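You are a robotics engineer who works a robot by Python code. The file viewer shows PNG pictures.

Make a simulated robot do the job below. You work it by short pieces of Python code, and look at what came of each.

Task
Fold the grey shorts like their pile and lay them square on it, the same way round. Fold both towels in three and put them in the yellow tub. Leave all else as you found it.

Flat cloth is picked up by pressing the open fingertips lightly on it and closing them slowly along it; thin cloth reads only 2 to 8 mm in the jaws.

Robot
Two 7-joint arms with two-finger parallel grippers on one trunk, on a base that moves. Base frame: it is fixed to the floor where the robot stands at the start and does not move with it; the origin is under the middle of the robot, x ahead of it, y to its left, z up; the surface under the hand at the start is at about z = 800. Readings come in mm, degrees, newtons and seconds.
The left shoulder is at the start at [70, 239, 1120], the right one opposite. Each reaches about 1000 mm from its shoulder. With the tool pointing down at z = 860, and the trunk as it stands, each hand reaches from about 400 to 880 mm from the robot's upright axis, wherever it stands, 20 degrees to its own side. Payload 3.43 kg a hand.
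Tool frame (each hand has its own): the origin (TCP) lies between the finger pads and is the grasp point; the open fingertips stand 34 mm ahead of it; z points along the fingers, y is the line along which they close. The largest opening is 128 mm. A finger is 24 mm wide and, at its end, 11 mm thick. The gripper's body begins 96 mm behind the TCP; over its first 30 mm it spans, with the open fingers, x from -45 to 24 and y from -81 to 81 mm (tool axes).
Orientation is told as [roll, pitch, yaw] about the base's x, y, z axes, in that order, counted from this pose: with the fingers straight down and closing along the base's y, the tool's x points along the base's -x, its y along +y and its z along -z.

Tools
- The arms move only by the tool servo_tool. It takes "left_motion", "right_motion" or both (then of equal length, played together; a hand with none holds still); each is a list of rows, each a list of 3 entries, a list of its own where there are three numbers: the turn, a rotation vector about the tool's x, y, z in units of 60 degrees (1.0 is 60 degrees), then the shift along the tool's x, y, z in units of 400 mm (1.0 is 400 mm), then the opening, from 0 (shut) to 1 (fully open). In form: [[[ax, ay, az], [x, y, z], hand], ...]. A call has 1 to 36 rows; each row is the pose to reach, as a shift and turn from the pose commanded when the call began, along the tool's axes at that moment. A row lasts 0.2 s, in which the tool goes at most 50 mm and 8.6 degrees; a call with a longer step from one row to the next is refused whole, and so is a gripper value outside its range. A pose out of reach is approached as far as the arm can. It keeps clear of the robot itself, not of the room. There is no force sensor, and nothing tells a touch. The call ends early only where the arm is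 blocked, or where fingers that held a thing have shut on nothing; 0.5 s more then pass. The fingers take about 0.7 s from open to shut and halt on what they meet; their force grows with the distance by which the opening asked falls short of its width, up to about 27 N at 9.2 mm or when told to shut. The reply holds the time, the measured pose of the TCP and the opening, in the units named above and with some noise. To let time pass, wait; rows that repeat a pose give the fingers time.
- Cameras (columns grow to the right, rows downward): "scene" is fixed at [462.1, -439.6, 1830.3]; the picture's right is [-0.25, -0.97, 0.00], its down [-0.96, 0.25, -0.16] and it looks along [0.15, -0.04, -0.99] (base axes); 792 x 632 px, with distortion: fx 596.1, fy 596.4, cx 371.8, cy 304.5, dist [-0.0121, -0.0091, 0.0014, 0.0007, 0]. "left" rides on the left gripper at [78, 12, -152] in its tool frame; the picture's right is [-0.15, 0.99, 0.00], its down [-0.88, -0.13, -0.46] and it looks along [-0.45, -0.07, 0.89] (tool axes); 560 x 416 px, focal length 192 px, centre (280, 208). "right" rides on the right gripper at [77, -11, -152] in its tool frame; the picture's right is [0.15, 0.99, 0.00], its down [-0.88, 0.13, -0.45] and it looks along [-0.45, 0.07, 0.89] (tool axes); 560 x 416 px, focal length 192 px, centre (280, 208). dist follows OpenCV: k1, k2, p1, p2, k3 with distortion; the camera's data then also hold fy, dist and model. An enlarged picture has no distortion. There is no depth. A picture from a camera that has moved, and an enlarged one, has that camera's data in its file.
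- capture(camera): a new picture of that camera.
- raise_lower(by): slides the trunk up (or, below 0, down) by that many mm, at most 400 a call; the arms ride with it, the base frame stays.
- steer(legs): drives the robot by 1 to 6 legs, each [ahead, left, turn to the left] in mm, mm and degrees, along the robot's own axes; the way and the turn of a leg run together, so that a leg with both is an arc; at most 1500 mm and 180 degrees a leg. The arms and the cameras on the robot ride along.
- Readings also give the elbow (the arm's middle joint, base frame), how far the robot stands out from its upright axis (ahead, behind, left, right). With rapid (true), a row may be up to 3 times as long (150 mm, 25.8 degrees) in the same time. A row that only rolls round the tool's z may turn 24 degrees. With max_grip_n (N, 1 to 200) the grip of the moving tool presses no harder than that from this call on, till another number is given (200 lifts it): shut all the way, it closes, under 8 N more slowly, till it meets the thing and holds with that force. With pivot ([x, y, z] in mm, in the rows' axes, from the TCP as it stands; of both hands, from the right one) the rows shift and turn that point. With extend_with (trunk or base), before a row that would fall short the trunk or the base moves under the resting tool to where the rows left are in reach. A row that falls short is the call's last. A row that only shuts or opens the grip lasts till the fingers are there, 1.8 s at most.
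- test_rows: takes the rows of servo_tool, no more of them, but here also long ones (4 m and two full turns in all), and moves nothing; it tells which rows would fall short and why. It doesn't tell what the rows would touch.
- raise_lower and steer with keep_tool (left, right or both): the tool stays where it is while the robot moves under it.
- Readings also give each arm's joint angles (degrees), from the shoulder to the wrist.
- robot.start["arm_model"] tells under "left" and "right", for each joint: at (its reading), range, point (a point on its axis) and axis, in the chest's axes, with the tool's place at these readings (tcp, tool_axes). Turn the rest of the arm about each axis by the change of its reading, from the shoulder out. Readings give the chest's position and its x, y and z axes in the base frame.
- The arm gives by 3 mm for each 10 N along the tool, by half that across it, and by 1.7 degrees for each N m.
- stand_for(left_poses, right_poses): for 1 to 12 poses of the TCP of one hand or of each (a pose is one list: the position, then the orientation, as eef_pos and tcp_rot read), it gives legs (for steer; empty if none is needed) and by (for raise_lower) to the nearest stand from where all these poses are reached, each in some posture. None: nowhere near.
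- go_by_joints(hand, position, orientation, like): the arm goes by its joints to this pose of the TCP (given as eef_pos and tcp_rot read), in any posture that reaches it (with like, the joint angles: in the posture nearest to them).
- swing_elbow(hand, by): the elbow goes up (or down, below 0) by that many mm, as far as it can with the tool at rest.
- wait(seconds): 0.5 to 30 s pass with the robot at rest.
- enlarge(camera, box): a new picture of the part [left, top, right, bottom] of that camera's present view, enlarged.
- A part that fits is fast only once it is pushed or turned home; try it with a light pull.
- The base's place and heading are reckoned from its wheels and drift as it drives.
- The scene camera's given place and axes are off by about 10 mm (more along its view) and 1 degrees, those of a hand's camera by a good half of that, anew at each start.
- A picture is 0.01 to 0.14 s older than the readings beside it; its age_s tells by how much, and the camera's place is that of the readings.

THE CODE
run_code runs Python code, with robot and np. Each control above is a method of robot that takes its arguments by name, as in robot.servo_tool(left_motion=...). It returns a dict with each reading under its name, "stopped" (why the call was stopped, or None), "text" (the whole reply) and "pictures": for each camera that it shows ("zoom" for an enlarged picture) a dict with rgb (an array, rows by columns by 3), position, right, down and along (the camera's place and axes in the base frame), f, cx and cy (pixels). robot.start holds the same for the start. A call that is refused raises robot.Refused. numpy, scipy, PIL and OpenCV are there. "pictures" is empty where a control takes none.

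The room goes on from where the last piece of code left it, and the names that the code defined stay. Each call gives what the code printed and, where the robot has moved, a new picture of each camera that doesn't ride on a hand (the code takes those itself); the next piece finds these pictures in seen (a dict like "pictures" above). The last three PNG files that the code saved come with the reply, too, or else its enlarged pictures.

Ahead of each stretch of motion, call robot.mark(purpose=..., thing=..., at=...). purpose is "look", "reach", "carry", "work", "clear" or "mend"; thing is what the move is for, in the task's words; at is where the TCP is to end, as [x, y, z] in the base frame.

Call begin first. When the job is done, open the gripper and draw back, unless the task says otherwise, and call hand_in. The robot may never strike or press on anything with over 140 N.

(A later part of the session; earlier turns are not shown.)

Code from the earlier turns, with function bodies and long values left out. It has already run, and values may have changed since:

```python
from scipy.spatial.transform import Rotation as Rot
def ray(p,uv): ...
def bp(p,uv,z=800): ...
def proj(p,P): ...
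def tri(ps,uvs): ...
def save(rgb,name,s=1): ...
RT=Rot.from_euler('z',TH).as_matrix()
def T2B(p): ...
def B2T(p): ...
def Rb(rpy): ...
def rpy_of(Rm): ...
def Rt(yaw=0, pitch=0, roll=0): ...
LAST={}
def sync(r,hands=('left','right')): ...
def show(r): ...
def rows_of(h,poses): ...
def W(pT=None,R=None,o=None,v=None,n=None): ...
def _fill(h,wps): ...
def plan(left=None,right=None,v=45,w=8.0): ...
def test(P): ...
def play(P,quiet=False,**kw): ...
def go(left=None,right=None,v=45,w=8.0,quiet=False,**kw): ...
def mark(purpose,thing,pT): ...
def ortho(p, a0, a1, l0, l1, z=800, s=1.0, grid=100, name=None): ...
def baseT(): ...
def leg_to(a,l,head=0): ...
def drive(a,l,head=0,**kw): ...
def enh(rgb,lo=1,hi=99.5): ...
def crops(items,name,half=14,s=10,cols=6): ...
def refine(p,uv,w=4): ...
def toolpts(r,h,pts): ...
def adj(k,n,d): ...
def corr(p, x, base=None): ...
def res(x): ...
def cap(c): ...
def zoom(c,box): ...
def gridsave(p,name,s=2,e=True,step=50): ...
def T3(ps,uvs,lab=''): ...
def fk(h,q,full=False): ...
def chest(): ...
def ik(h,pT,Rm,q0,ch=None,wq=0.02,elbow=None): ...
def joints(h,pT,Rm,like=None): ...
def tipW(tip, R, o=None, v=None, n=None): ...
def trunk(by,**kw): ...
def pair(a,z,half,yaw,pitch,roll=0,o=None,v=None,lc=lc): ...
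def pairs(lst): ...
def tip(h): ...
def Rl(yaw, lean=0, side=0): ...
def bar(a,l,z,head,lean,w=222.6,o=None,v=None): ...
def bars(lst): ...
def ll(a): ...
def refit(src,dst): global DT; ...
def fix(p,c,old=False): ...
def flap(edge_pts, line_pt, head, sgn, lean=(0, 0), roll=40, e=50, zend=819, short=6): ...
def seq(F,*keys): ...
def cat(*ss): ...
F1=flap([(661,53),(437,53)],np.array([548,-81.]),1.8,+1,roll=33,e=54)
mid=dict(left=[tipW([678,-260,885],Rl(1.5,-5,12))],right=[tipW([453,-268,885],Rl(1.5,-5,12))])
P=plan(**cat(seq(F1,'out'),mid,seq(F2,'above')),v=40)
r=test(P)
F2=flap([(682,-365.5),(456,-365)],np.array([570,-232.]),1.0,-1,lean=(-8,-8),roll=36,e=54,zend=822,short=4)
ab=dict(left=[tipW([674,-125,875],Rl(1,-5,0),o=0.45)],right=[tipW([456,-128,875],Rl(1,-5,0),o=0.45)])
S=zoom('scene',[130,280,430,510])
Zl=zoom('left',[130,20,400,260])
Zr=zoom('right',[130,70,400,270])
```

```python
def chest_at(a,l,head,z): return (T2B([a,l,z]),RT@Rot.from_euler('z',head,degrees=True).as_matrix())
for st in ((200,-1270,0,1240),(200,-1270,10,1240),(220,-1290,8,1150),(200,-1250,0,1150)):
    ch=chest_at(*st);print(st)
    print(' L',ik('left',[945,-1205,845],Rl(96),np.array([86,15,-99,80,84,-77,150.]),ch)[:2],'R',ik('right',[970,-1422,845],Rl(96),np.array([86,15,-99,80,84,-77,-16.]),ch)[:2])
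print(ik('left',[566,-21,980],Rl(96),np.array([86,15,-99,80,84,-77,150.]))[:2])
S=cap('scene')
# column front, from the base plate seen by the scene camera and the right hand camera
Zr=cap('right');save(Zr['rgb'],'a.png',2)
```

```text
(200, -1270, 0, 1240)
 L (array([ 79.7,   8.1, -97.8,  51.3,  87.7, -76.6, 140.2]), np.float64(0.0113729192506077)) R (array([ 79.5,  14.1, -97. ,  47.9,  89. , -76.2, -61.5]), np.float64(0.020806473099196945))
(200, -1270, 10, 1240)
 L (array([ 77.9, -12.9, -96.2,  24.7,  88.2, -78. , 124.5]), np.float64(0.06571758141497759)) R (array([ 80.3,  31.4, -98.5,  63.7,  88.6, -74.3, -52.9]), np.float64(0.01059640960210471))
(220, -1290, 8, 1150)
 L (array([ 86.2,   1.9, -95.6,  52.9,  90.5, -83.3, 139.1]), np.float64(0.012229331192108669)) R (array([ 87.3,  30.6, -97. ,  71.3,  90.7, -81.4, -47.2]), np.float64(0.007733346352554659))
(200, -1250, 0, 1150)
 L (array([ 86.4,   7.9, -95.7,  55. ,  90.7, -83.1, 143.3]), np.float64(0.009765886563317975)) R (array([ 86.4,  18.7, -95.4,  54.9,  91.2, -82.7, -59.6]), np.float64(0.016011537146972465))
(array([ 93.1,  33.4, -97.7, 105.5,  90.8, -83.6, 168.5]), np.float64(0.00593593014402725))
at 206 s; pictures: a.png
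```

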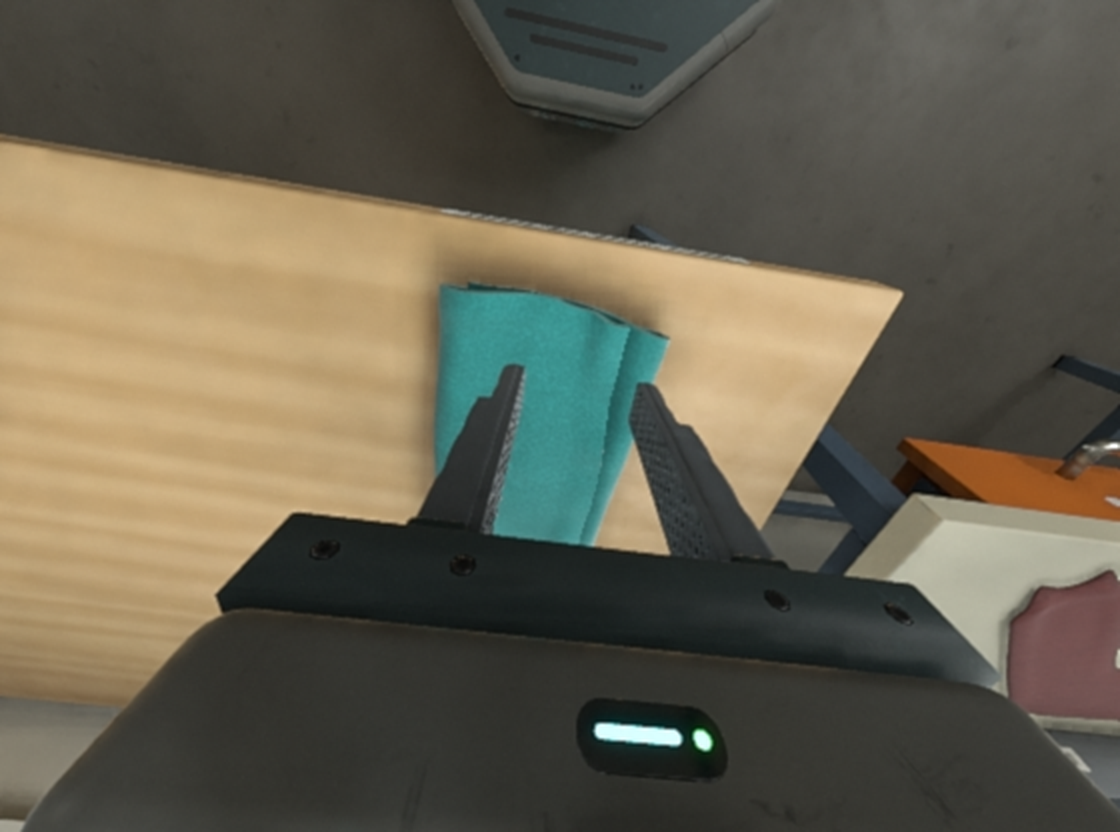

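```python
gl,gr=np.array([675,-128.]),np.array([459,-131.])
mark('reach','the teal towel',[675,-128,838])
go(left=[tipW([*gl,840],Rl(0)),tipW([*gl,804],Rl(0),v=18)],right=[tipW([*gr,840],Rl(0)),tipW([*gr,804],Rl(0),v=18)],quiet=True);print(B2T(LAST['left_eef_pos']),B2T(LAST['right_eef_pos']))
go(left=[tipW([*gl,803],Rl(0),o=0,n=6)],right=[tipW([*gr,803],Rl(0),o=0,n=6)],quiet=True)
print(LAST['left_opening'],LAST['right_opening'])
if min(LAST['left_opening'],LAST['right_opening'])>6:
    mark('carry','the teal towel',[675,-128,990])
    go(left=[tipW([*gl,955],Rl(0))],right=[tipW([*gr,955],Rl(0))],v=32)
Zl=zoom('left',[150,30,410,250]);Zr=zoom('right',[170,90,410,270]);save(np.hstack([Zl['rgb'],Zr['rgb']]),'b.png',1.4)
```

```text
[ 675.2 -127.8  843.2] [ 459.  -131.1  843.6]
14.8 12.9
t=211.9 stopped=None
 left: T[ 675.3 -126.6  988.6] rotT[-0.1  0.2 -0. ] open 14.0 elbowT[ 478.3  152.  1250. ] q[91.7, 14.4, -95.0, 74.9, 92.7, -85.9, 61.0]
 right: T[ 458.6 -130.8  988.3] rotT[-0.1 -0.2  0.1] open 12.1 elbowT[ 473.1 -467.2 1254. ] q[92.1, 13.0, -94.6, 112.9, 89.9, -85.6, 99.1]
 base T[ -16.3 -158.4] head -0.6 chest z 1240.0 trunk [-720.0, 220.0]
at 212 s; pictures: scene, b.png
```

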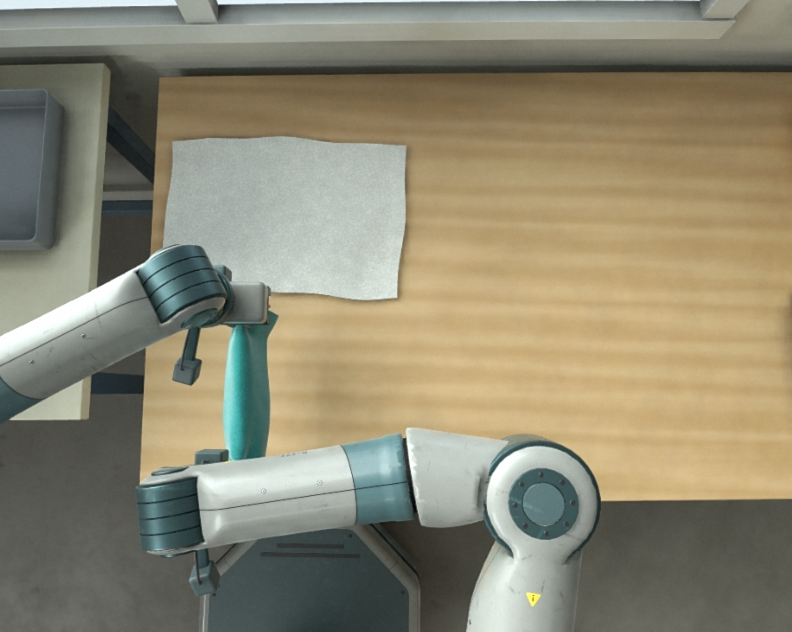

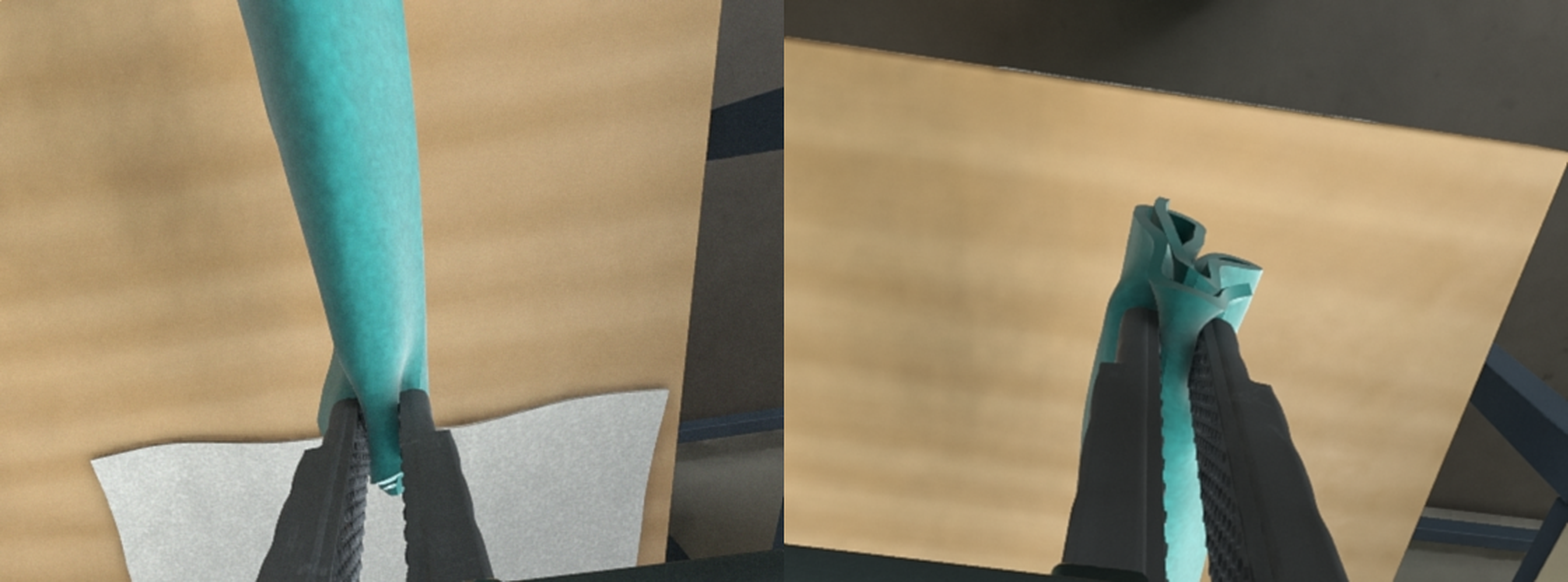

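```python
def holdpair(gl,gr,yaw0=0,lean0=0):
    c=(gl+gr)/2
    def f(a,l,z,turn,lean=0,o=None,v=None,n=None,base=lean0):
        M=Rot.from_euler('z',turn,degrees=True).as_matrix();Rr=RT@Rot.from_euler('y',lean,degrees=True).as_matrix()@M@RT.T@Rl(yaw0,base)
        return [tipW(np.array([a,l,z])+M@np.r_[g-c,0],Rr,o,v,n) for g in (gl,gr)]
    return f
def two(f,lst):
    pr=[f(*x) for x in lst];return dict(left=[p[0] for p in pr],right=[p[1] for p in pr])
hp=holdpair(gl,gr)
P=plan(**two(hp,[(595,-147,990,24),(625,-165,1010,48),(655,-183,1015,72),(690,-201,1015,96.5)]),w=8.3)
r=test(P)
if 'every row' in r['text']:
    mark('carry','the teal towel',[895,-1205,1049]);play(P,quiet=True)
    drive(200,-1270,0);print(tip('left'),tip('right'))
    La=cap('left');Ra=cap('right');save(np.hstack([La['rgb'],Ra['rgb']]),'b.png',1.5)
    save(np.hstack([ortho(La,740,1200,-1600,-1020,z=868,s=1.2,grid=50),ortho(Ra,740,1200,-1600,-1020,z=868,s=1.2,grid=50)]),'a.png')
```

```text
12 rows: every row is in reach
t=221.9 stopped=None
 left: T[  889.  -1187.7  1049.1] rotT[-0.1  0.  96.5] open 12.5 elbowT[ 681.5 -915.8 1297.1] q[98.6, 18.2, -96.8, 77.2, 98.6, -87.7, 155.5]
 right: T[  916.2 -1402.3  1049.2] rotT[-0.1  0.  96.7] open 12.1 elbowT[  665.8 -1636.7  1271. ] q[94.7, 23.3, -90.3, 73.2, 93.5, -92.5, -47.2]
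 base T[  192.1 -1250.2] head -0.7 chest z 1237.5 trunk [-718.0, 222.0]
[  889.1 -1187.7  1015.1] [  916.2 -1402.3  1015.2]
at 222 s; pictures: scene, b.png, a.png
```

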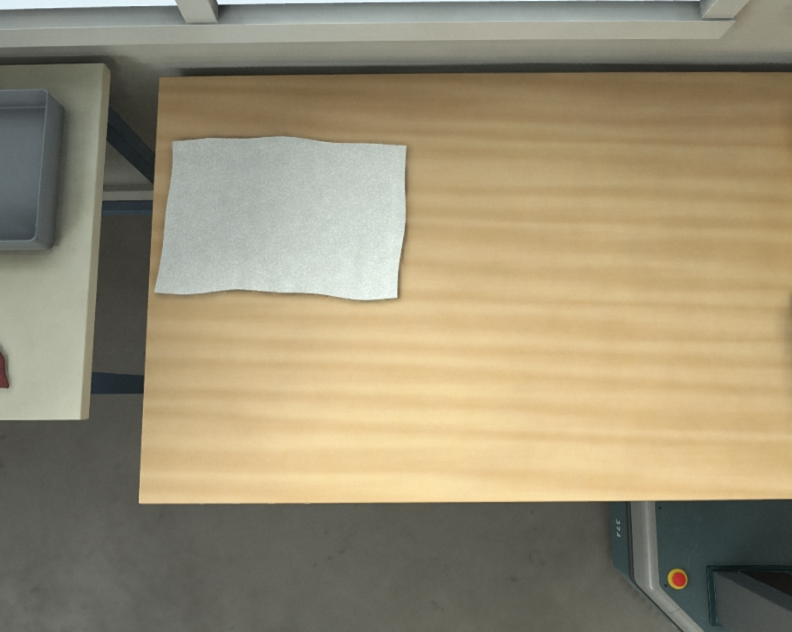

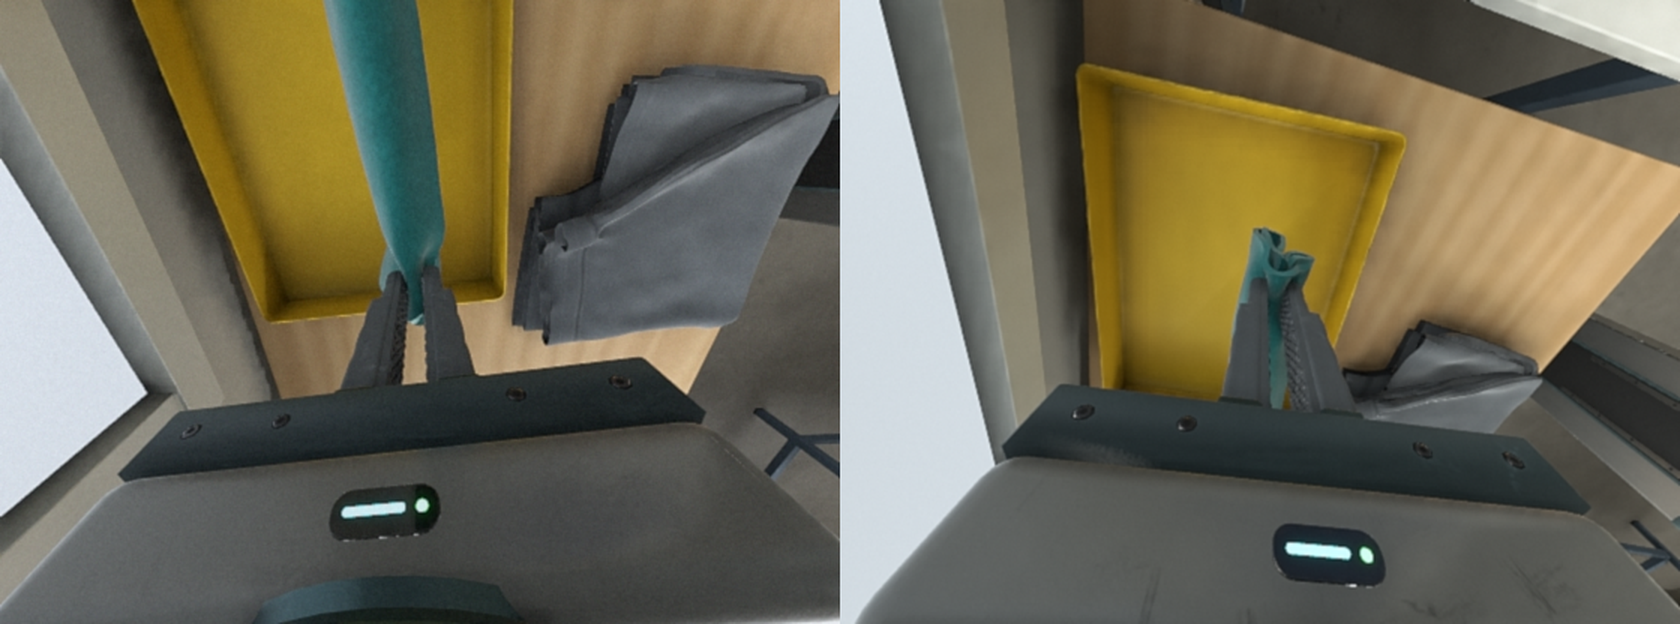

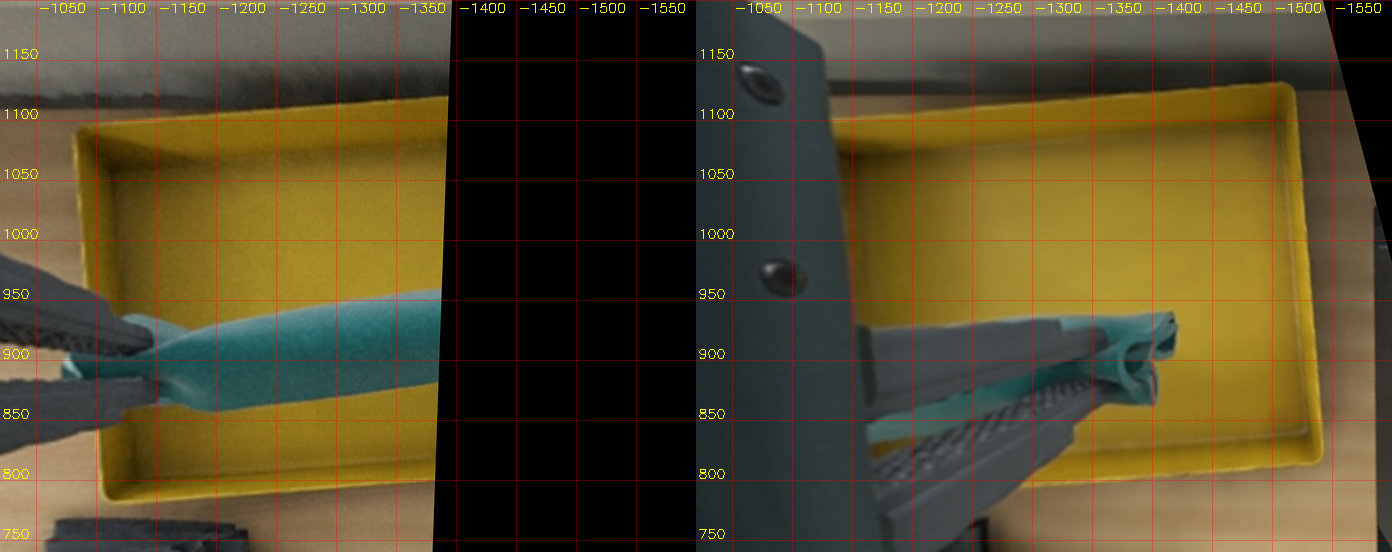

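```python
lt=-1312
P=plan(**two(hp,[(965,lt+2,940,95.8),(974,lt+2,892,95.8),(963,lt+1,870,95.8),(928,lt-2,846,95.8),(926,lt-2,836,95.8),(935,lt-1,815,95.8)]),v=20)
r=test(P)
if 'every row' in r['text']:
    mark('carry','the teal towel',[923,-1205,849]);play(P)
    Zl=zoom('left',[130,0,430,260]);Zr=zoom('right',[150,70,430,280]);save(np.hstack([Zl['rgb'],Zr['rgb']]),'b.png',1.4)
```

```text
16 rows: every row is in reach
t=225.6 stopped=None
 left: T[  921.6 -1206.6   851.4] rotT[ 0.1  0.2 95.9] open 12.1 elbowT[ 689.4 -971.6 1175. ] q[82.2, 10.7, -100.9, 60.7, 89.3, -75.3, 147.4]
 right: T[  946.8 -1420.4   853.1] rotT[ 0.  -0.2 95.9] open 11.7 elbowT[  669.6 -1606.8  1162. ] q[79.8, 19.0, -94.5, 58.6, 85.7, -78.1, -56.0]
 base T[  192.  -1250.2] head -0.7 chest z 1238.4 trunk [-718.0, 222.0]
at 226 s; pictures: scene, b.png
```

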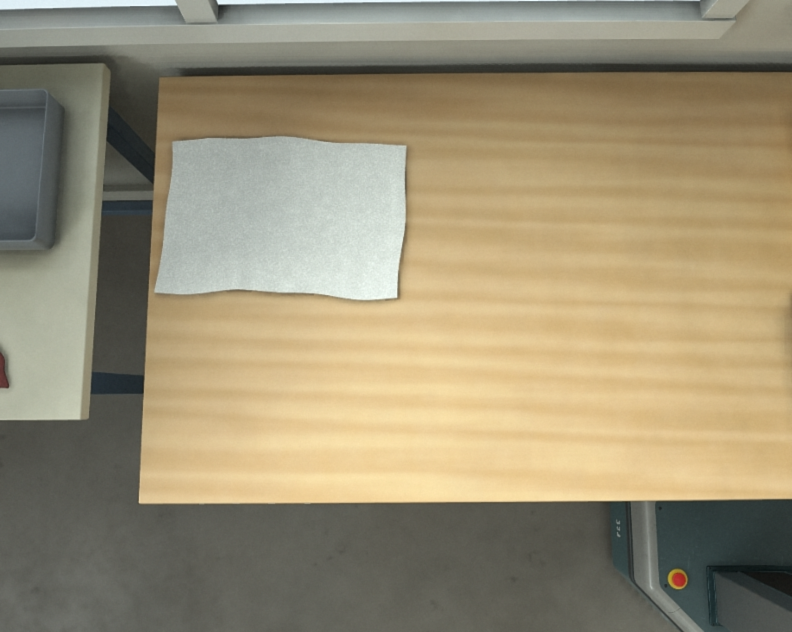

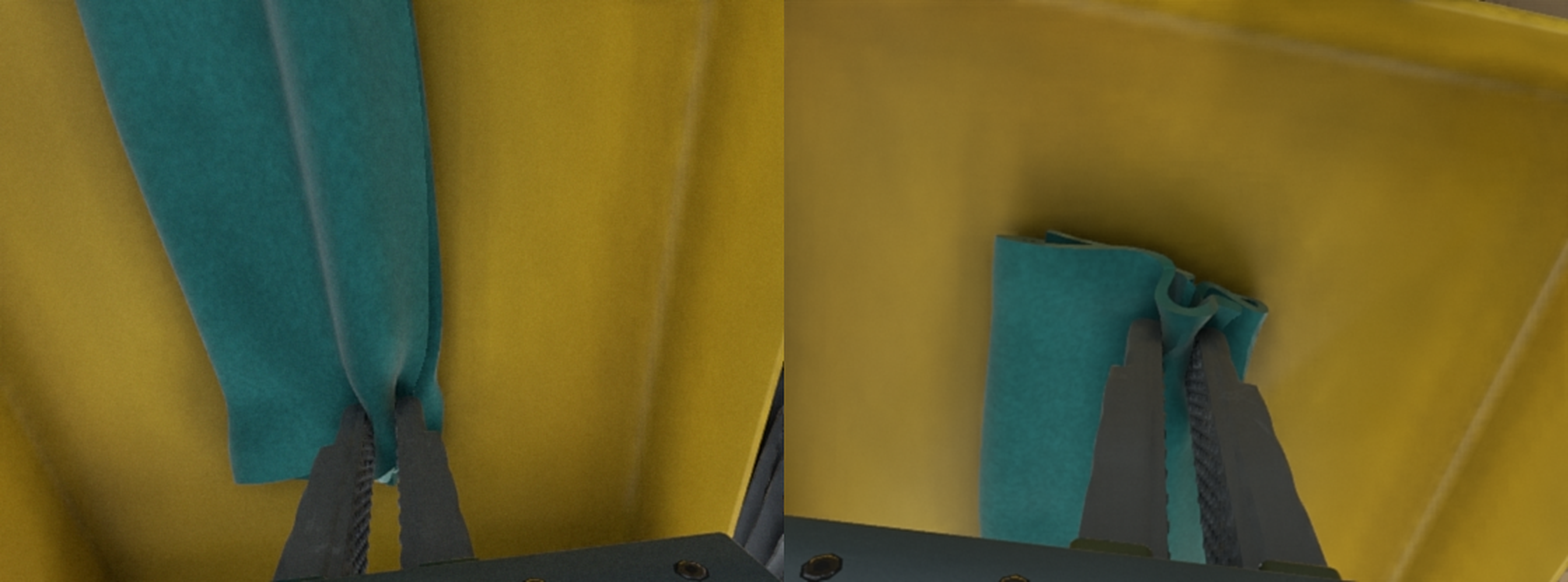

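```python
mark('clear','the teal towel',[880,-1205,1020])
play(plan(**two(hp,[(935,lt-1,814.5,95.8,0,0.43,None,5)])),quiet=True)
play(plan(**two(hp,[(935,lt-1,860,95.8,0,0.43,23),(915,lt,960,92)]),v=45))
La=cap('left');Ra=cap('right');save(np.hstack([La['rgb'],Ra['rgb']]),'b.png',1.5)
Zl=zoom('left',[130,0,430,260]);Zr=zoom('right',[150,70,430,280])
save(np.hstack([ortho(Zl,830,1080,-1500,-1120,z=819,s=2,grid=50),ortho(Zr,830,1080,-1500,-1120,z=819,s=2,grid=50)]),'a.png')
```

```text
t=229.2 stopped=None
 left: T[  909.3 -1205.2   994.4] rotT[-0.1 -0.1 92. ] open 54.6 elbowT[ 690.5 -943.4 1264. ] q[94.0, 14.5, -98.2, 71.0, 95.6, -84.3, 148.5]
 right: T[  919.5 -1420.8   993.9] rotT[ 0.2  0.2 92. ] open 55.0 elbowT[  663.4 -1647.6  1239. ] q[90.1, 24.7, -90.9, 73.1, 90.1, -89.2, -44.1]
 base T[  192.  -1250.2] head -0.7 chest z 1238.7 trunk [-718.0, 222.0]
at 229 s; pictures: scene, b.png, a.png
```

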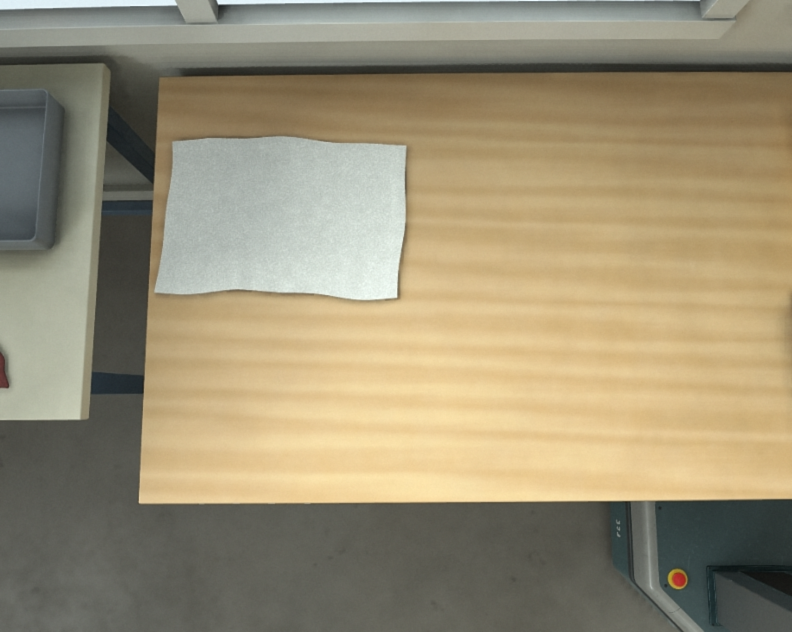

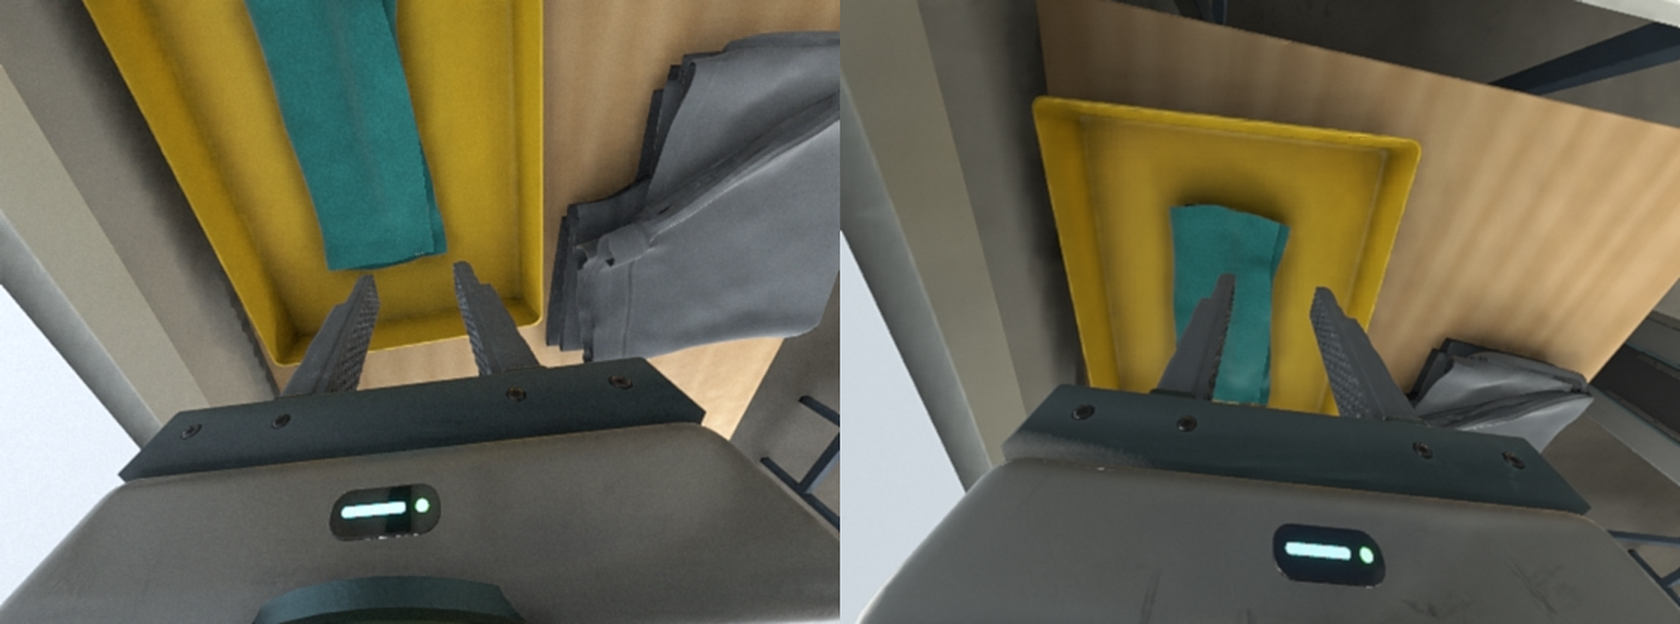

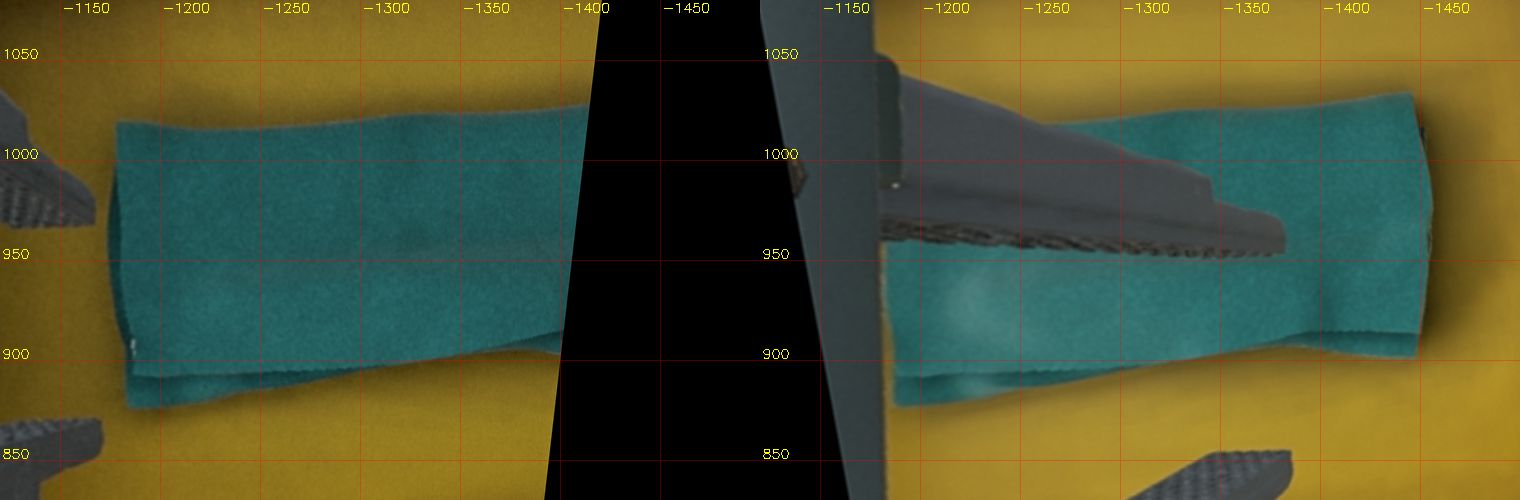

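```python
def enh2(rgb,lo=1,hi=99.7):
    g=rgb.astype(float);m=g[...,2]>g[...,0];v=g[...,1]
    a,b=np.percentile(v[m],[lo,hi]);o=np.clip((v-a)/(b-a)*235+10,0,255)
    out=np.where(m[...,None],np.repeat(o[...,None],3,2),g);return out.astype(np.uint8)
Z=zoom('right',[210,125,315,205]);save(enh2(Z['rgb']),'a.png',2)
Z=zoom('left',[150,0,310,120]);save(enh2(Z['rgb']),'b.png',2)
Z=zoom('right',[200,125,340,280]);save(enh2(Z['rgb']),'c.png',2)
```

```text
at 229 s; pictures: a.png, b.png, c.png
```

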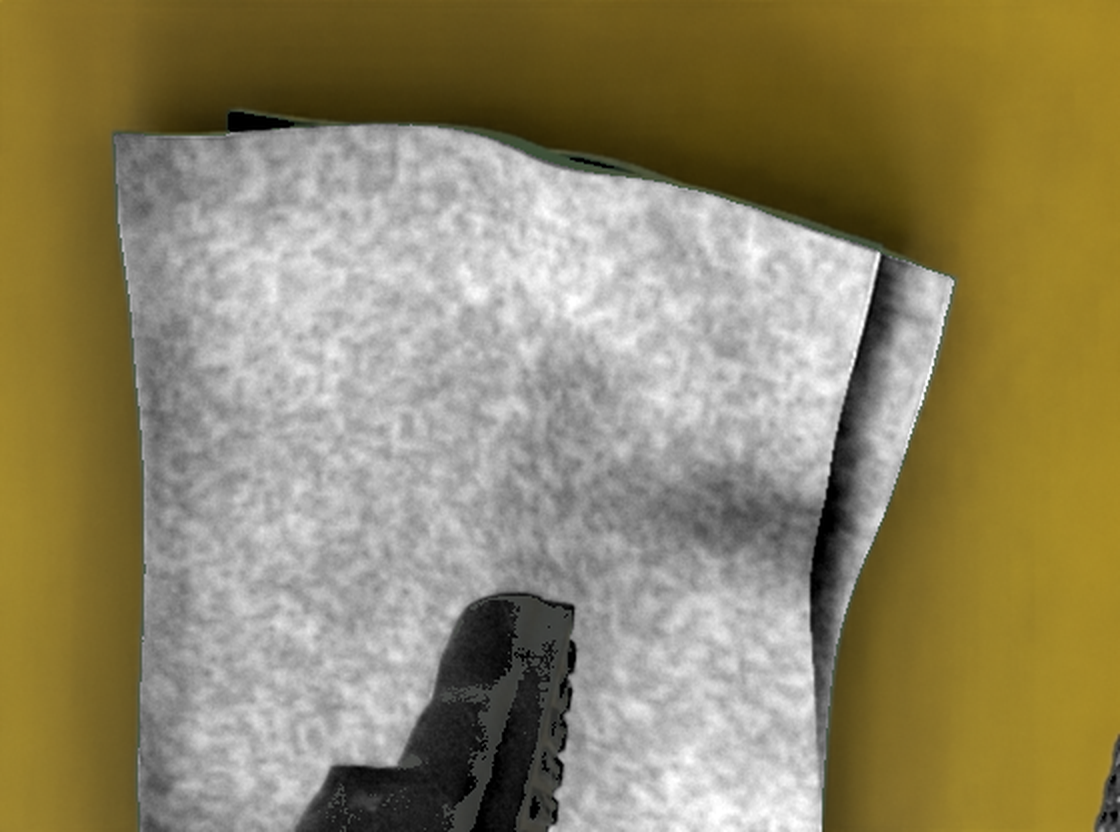

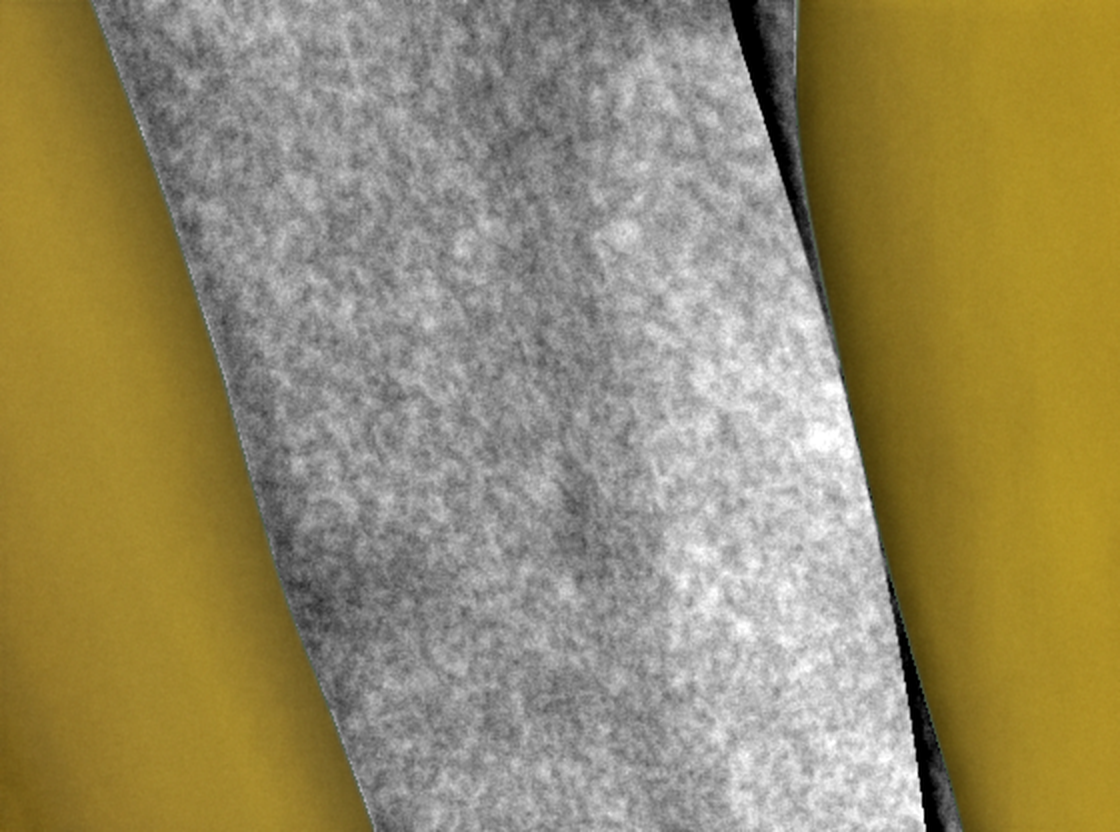

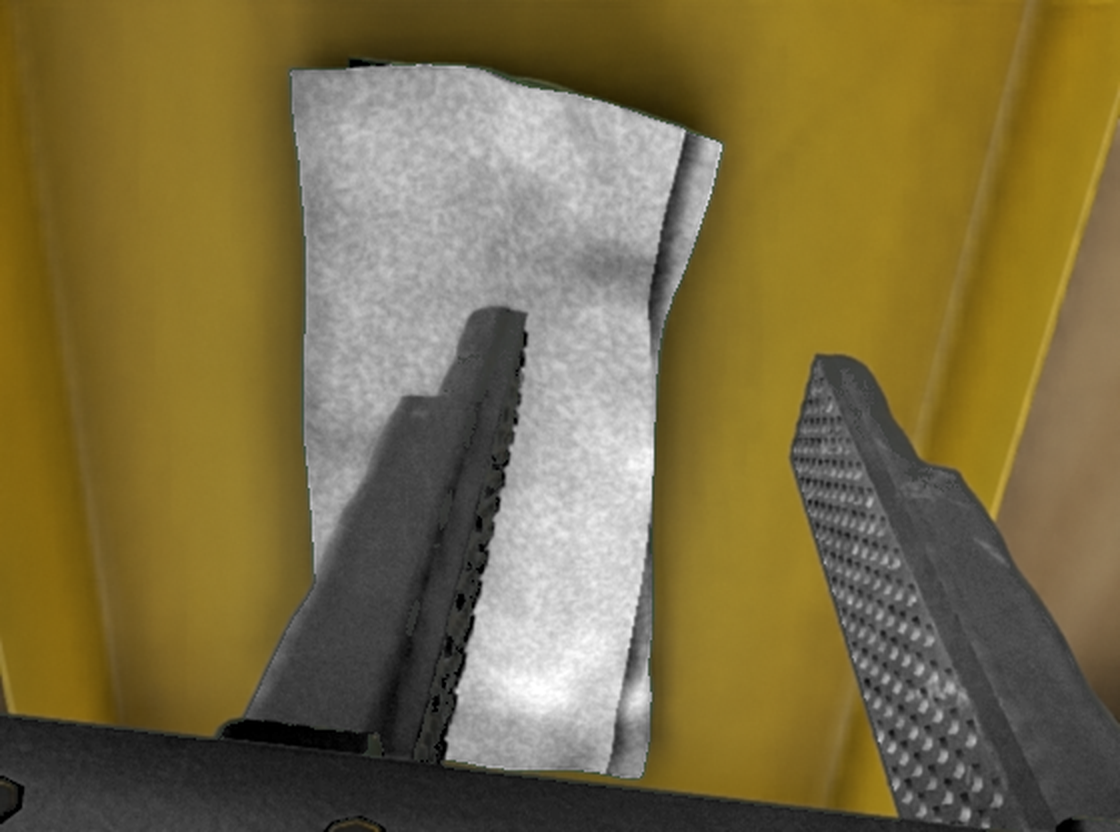

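```python
from scipy.ndimage import gaussian_filter
def sweep(pl,pr,a0,a1,l0,l1,zs,sig=6):
    best=[];
    for z in zs:
        A=[ortho(p,a0,a1,l0,l1,z=z,s=1,grid=0)[...,1].astype(float) for p in (pl,pr)]
        A=[gaussian_filter(x,1.0)-gaussian_filter(x,5) for x in A]
        best.append(gaussian_filter(A[0]*A[1],sig)/np.sqrt(gaussian_filter(A[0]**2,sig)*gaussian_filter(A[1]**2,sig)+1e-6))
    best=np.array(best);return np.array(zs)[best.argmax(0)],best.max(0)
Zl=zoom('left',[150,0,330,190]);Zr=zoom('right',[200,125,340,280])
H,Q=sweep(Zl,Zr,880,1040,-1420,-1180,np.arange(805,850,1.0))
print('l   ',np.arange(-1190,-1420,-20))
for i in range(20,150,12): print(1040-i,[int(H[i,j]) if Q[i,j]>0.5 else 0 for j in range(10,240,20)])
```

```text
l    [-1190 -1210 -1230 -1250 -1270 -1290 -1310 -1330 -1350 -1370 -1390 -1410]
1020 [0, 0, 807, 826, 0, 0, 818, 816, 816, 817, 818, 0]
1008 [0, 0, 0, 828, 849, 0, 0, 0, 816, 817, 0, 0]
996 [0, 0, 0, 0, 0, 0, 0, 0, 0, 815, 0, 0]
984 [0, 0, 0, 815, 0, 0, 0, 0, 0, 0, 0, 0]
972 [0, 0, 0, 0, 0, 0, 0, 0, 0, 0, 0, 0]
960 [0, 0, 0, 0, 0, 0, 0, 848, 0, 0, 0, 0]
948 [821, 0, 0, 0, 0, 0, 0, 0, 0, 0, 0, 0]
936 [820, 815, 819, 0, 0, 0, 0, 0, 0, 0, 0, 0]
924 [822, 817, 820, 0, 826, 827, 829, 830, 830, 830, 835, 0]
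912 [824, 816, 818, 821, 822, 823, 825, 826, 829, 817, 811, 0]
900 [826, 816, 816, 818, 820, 820, 810, 821, 805, 812, 808, 0]
at 229 s; pictures: 303_zoom.png, 304_zoom.png
```

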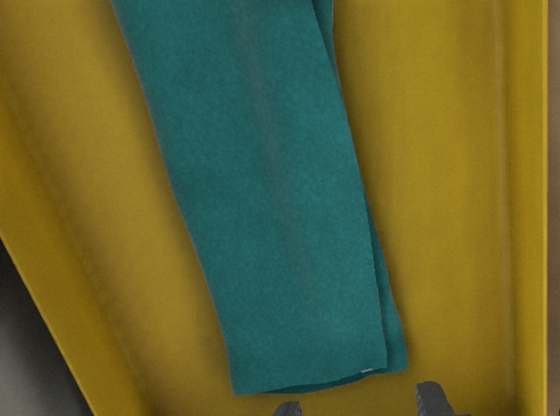

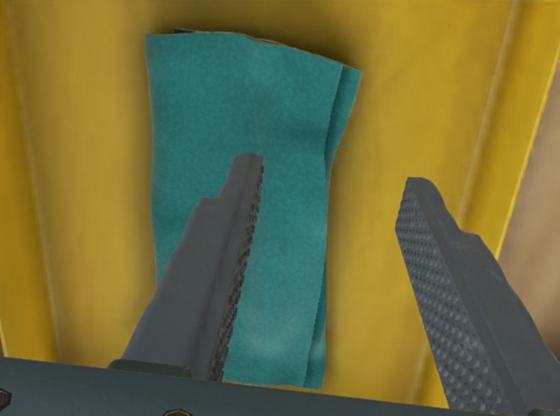

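```python
for st in ((192,-1250,-.7,1238),(192,-1250,-.7,1120),(237,-1262,0,1238),(237,-1262,0,1120)):
    ch=chest_at(*st);print(st)
    for z in (848,965):
        print('  L',ik('left',[988,-1207,z],Rl(94),np.array([86,15,-99,80,84,-77,150.]),ch)[:2],'R',ik('right',[1003,-1420,z],Rl(94),np.array([86,15,-99,80,84,-77,-16.]),ch)[:2])
gl,gr=np.array([984,-1207.]),np.array([999,-1420.])
test(plan(left=[tipW([*gl,860],Rl(94)),tipW([*gl,812],Rl(94))],right=[tipW([*gr,860],Rl(94)),tipW([*gr,812],Rl(94))]))
```

```text
(192, -1250, -0.7, 1238)
  L (array([ 78.2,  -9. , -94. ,  11.8,  89.7, -78.2, 116. ]), np.float64(0.6011961932065296)) R (array([ 78.6,   1.8, -93.6,  17.3,  90.5, -78. , -78.9]), np.float64(0.1653960738553628))
  L (array([ 87.7,  -0.5, -93.5,  31.9,  91.7, -86.5, 127.1]), np.float64(0.03828297762293386)) R (array([ 87.8,   8.9, -93.3,  33.7,  92. , -86.2, -69.9]), np.float64(0.041897714750380274))
(192, -1250, -0.7, 1120)
  L (array([ 87.8,  -0.5, -93.5,  31.9,  91.8, -86.5, 127.1]), np.float64(0.03819512589782036)) R (array([ 87.8,   8.9, -93.3,  33.7,  92. , -86.3, -69.9]), np.float64(0.04181532473350846))
  L (array([ 96.4,  -1.7, -91.1,  28.9,  94.2, -95.1, 125.5]), np.float64(0.046947975567650166)) R (array([ 96.3,   7.9, -91.4,  31.2,  93.9, -95.1, -71.3]), np.float64(0.048743253253787144))
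(237, -1262, 0, 1238)
  L (array([ 79.9,   6. , -97.4,  48.1,  88.1, -77.2, 136.9]), np.float64(0.014202070778443708)) R (array([ 80. ,  15.6, -97.1,  50.4,  89. , -76.4, -58.5]), np.float64(0.01827644763325309))
  L (array([ 88.7,   8.7, -94.8,  54.8,  91.9, -85.4, 140.1]), np.float64(0.010625199692075956)) R (array([ 88.7,  18.3, -94.8,  56.9,  92. , -85.1, -55.5]), np.float64(0.014382278438919446))
(237, -1262, 0, 1120)
  L (array([ 88.8,   8.7, -94.8,  54.8,  92. , -85.4, 140.1]), np.float64(0.010621200836014673)) R (array([ 88.8,  18.4, -94.8,  56.9,  92.1, -85.1, -55.5]), np.float64(0.01437359034439914))
  L (array([ 97.2,   8.2, -91.6,  53.3,  96.1, -94. , 139.2]), np.float64(0.012321926941080799)) R (array([ 97.1,  17.9, -91.7,  55.5,  95.5, -94.3, -56.2]), np.float64(0.015456210220240685))
5 rows: every row is in reach
at 229 s; pictures: scene
```

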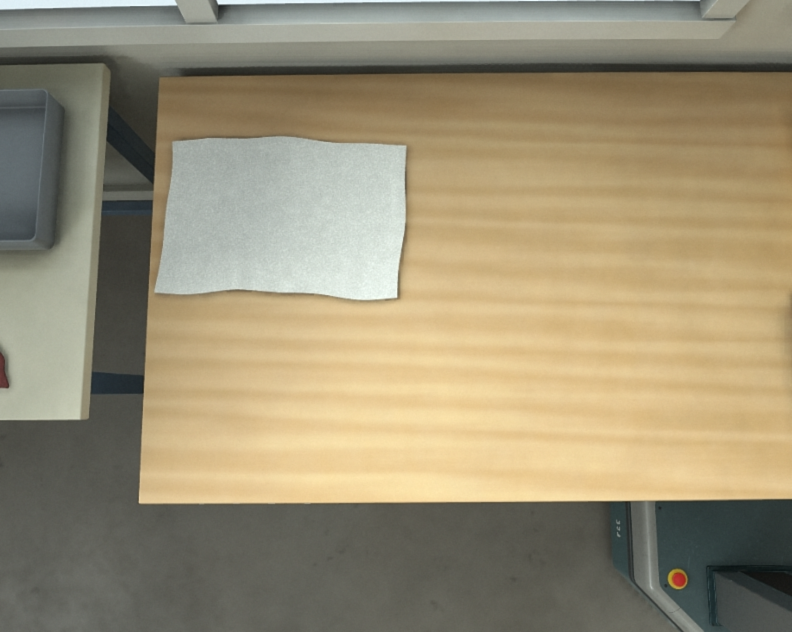

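```python
mark('mend','the teal towel',[984,-1207,846])
go(left=[tipW([*gl,850],Rl(94),o=.42),tipW([*gl,812.5],Rl(94),v=19)],right=[tipW([*gr,850],Rl(94),o=.42),tipW([*gr,812.5],Rl(94),v=19)],quiet=True);print(B2T(LAST['left_eef_pos']),B2T(LAST['right_eef_pos']))
hp=holdpair(gl,gr,94);c=(gl+gr)/2
play(plan(**two(hp,[(c[0]-8,c[1],811.5,0,0,0.0,None,6)])),quiet=True)
print(LAST['left_opening'],LAST['right_opening'])
if min(LAST['left_opening'],LAST['right_opening'])>6:
    mark('mend','the teal towel',[868,-1210,965])
    play(plan(**two(hp,[(950,c[1]-2,880,0),(876,c[1]-6,932,0)]),v=30))
Zl=zoom('left',[130,0,430,260]);Zr=zoom('right',[150,70,430,280]);save(np.hstack([Zl['rgb'],Zr['rgb']]),'b.png',1.4)
```

```text
[  983.3 -1208.    848.1] [  999.1 -1420.7   849.2]
14.0 11.7
t=235.0 stopped=None
 left: T[  868.  -1213.8   966.5] rotT[ 0.   0.3 93.9] open 13.7 elbowT[ 687.1 -925.7 1252. ] q[92.4, 16.8, -99.2, 81.0, 93.5, -81.5, 158.2]
 right: T[  883.2 -1426.8   966. ] rotT[-0.1 -0.2 94.1] open 11.7 elbowT[  650.4 -1677.7  1224. ] q[87.9, 29.2, -91.7, 83.2, 88.2, -86.7, -40.6]
 base T[  192.  -1250.2] head -0.7 chest z 1239.0 trunk [-718.0, 222.0]
at 235 s; pictures: scene, b.png
```

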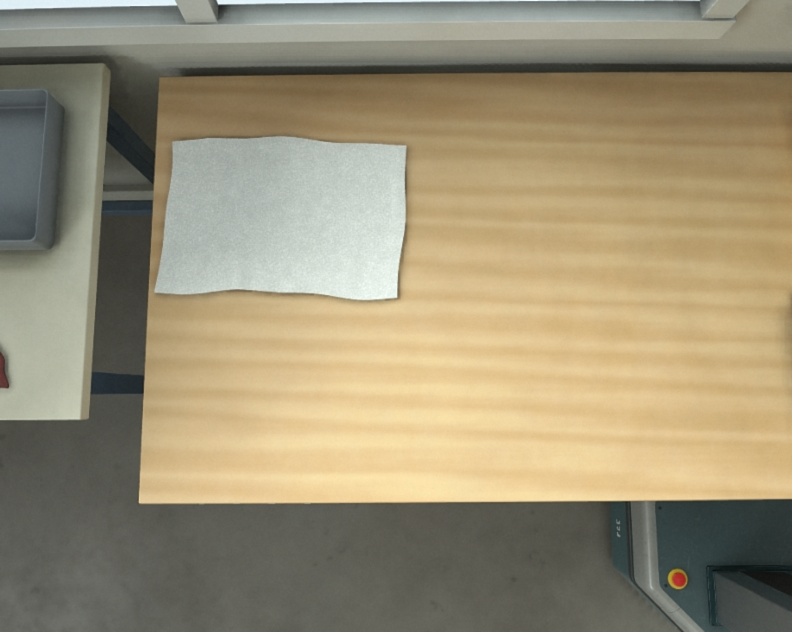

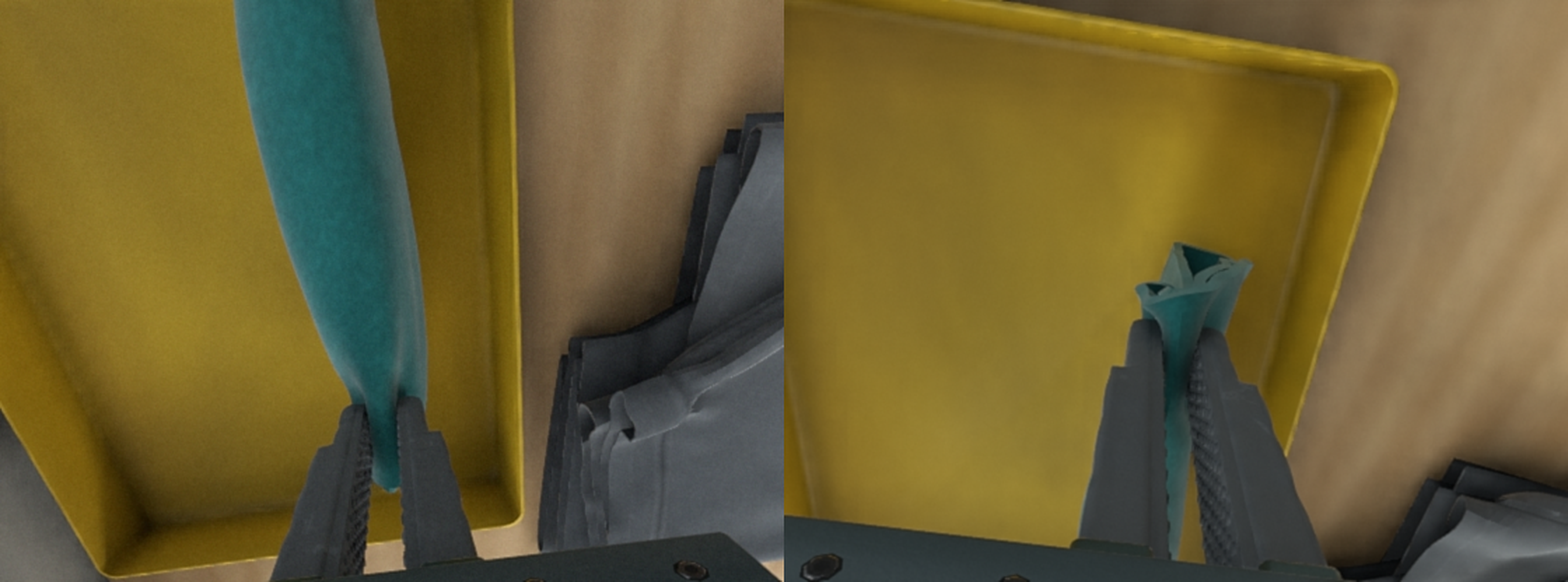

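```python
Z=zoom('right',[255,140,348,210]);g=Z['rgb'].astype(float);save(np.clip((g-15)*2.0,0,255).astype(np.uint8),'a.png',2)
Z=zoom('left',[180,0,330,230]);g=Z['rgb'].astype(float);save(np.clip((g-15)*2.0,0,255).astype(np.uint8),'b.png',2)
```

```text
at 236 s; pictures: a.png, b.png
```

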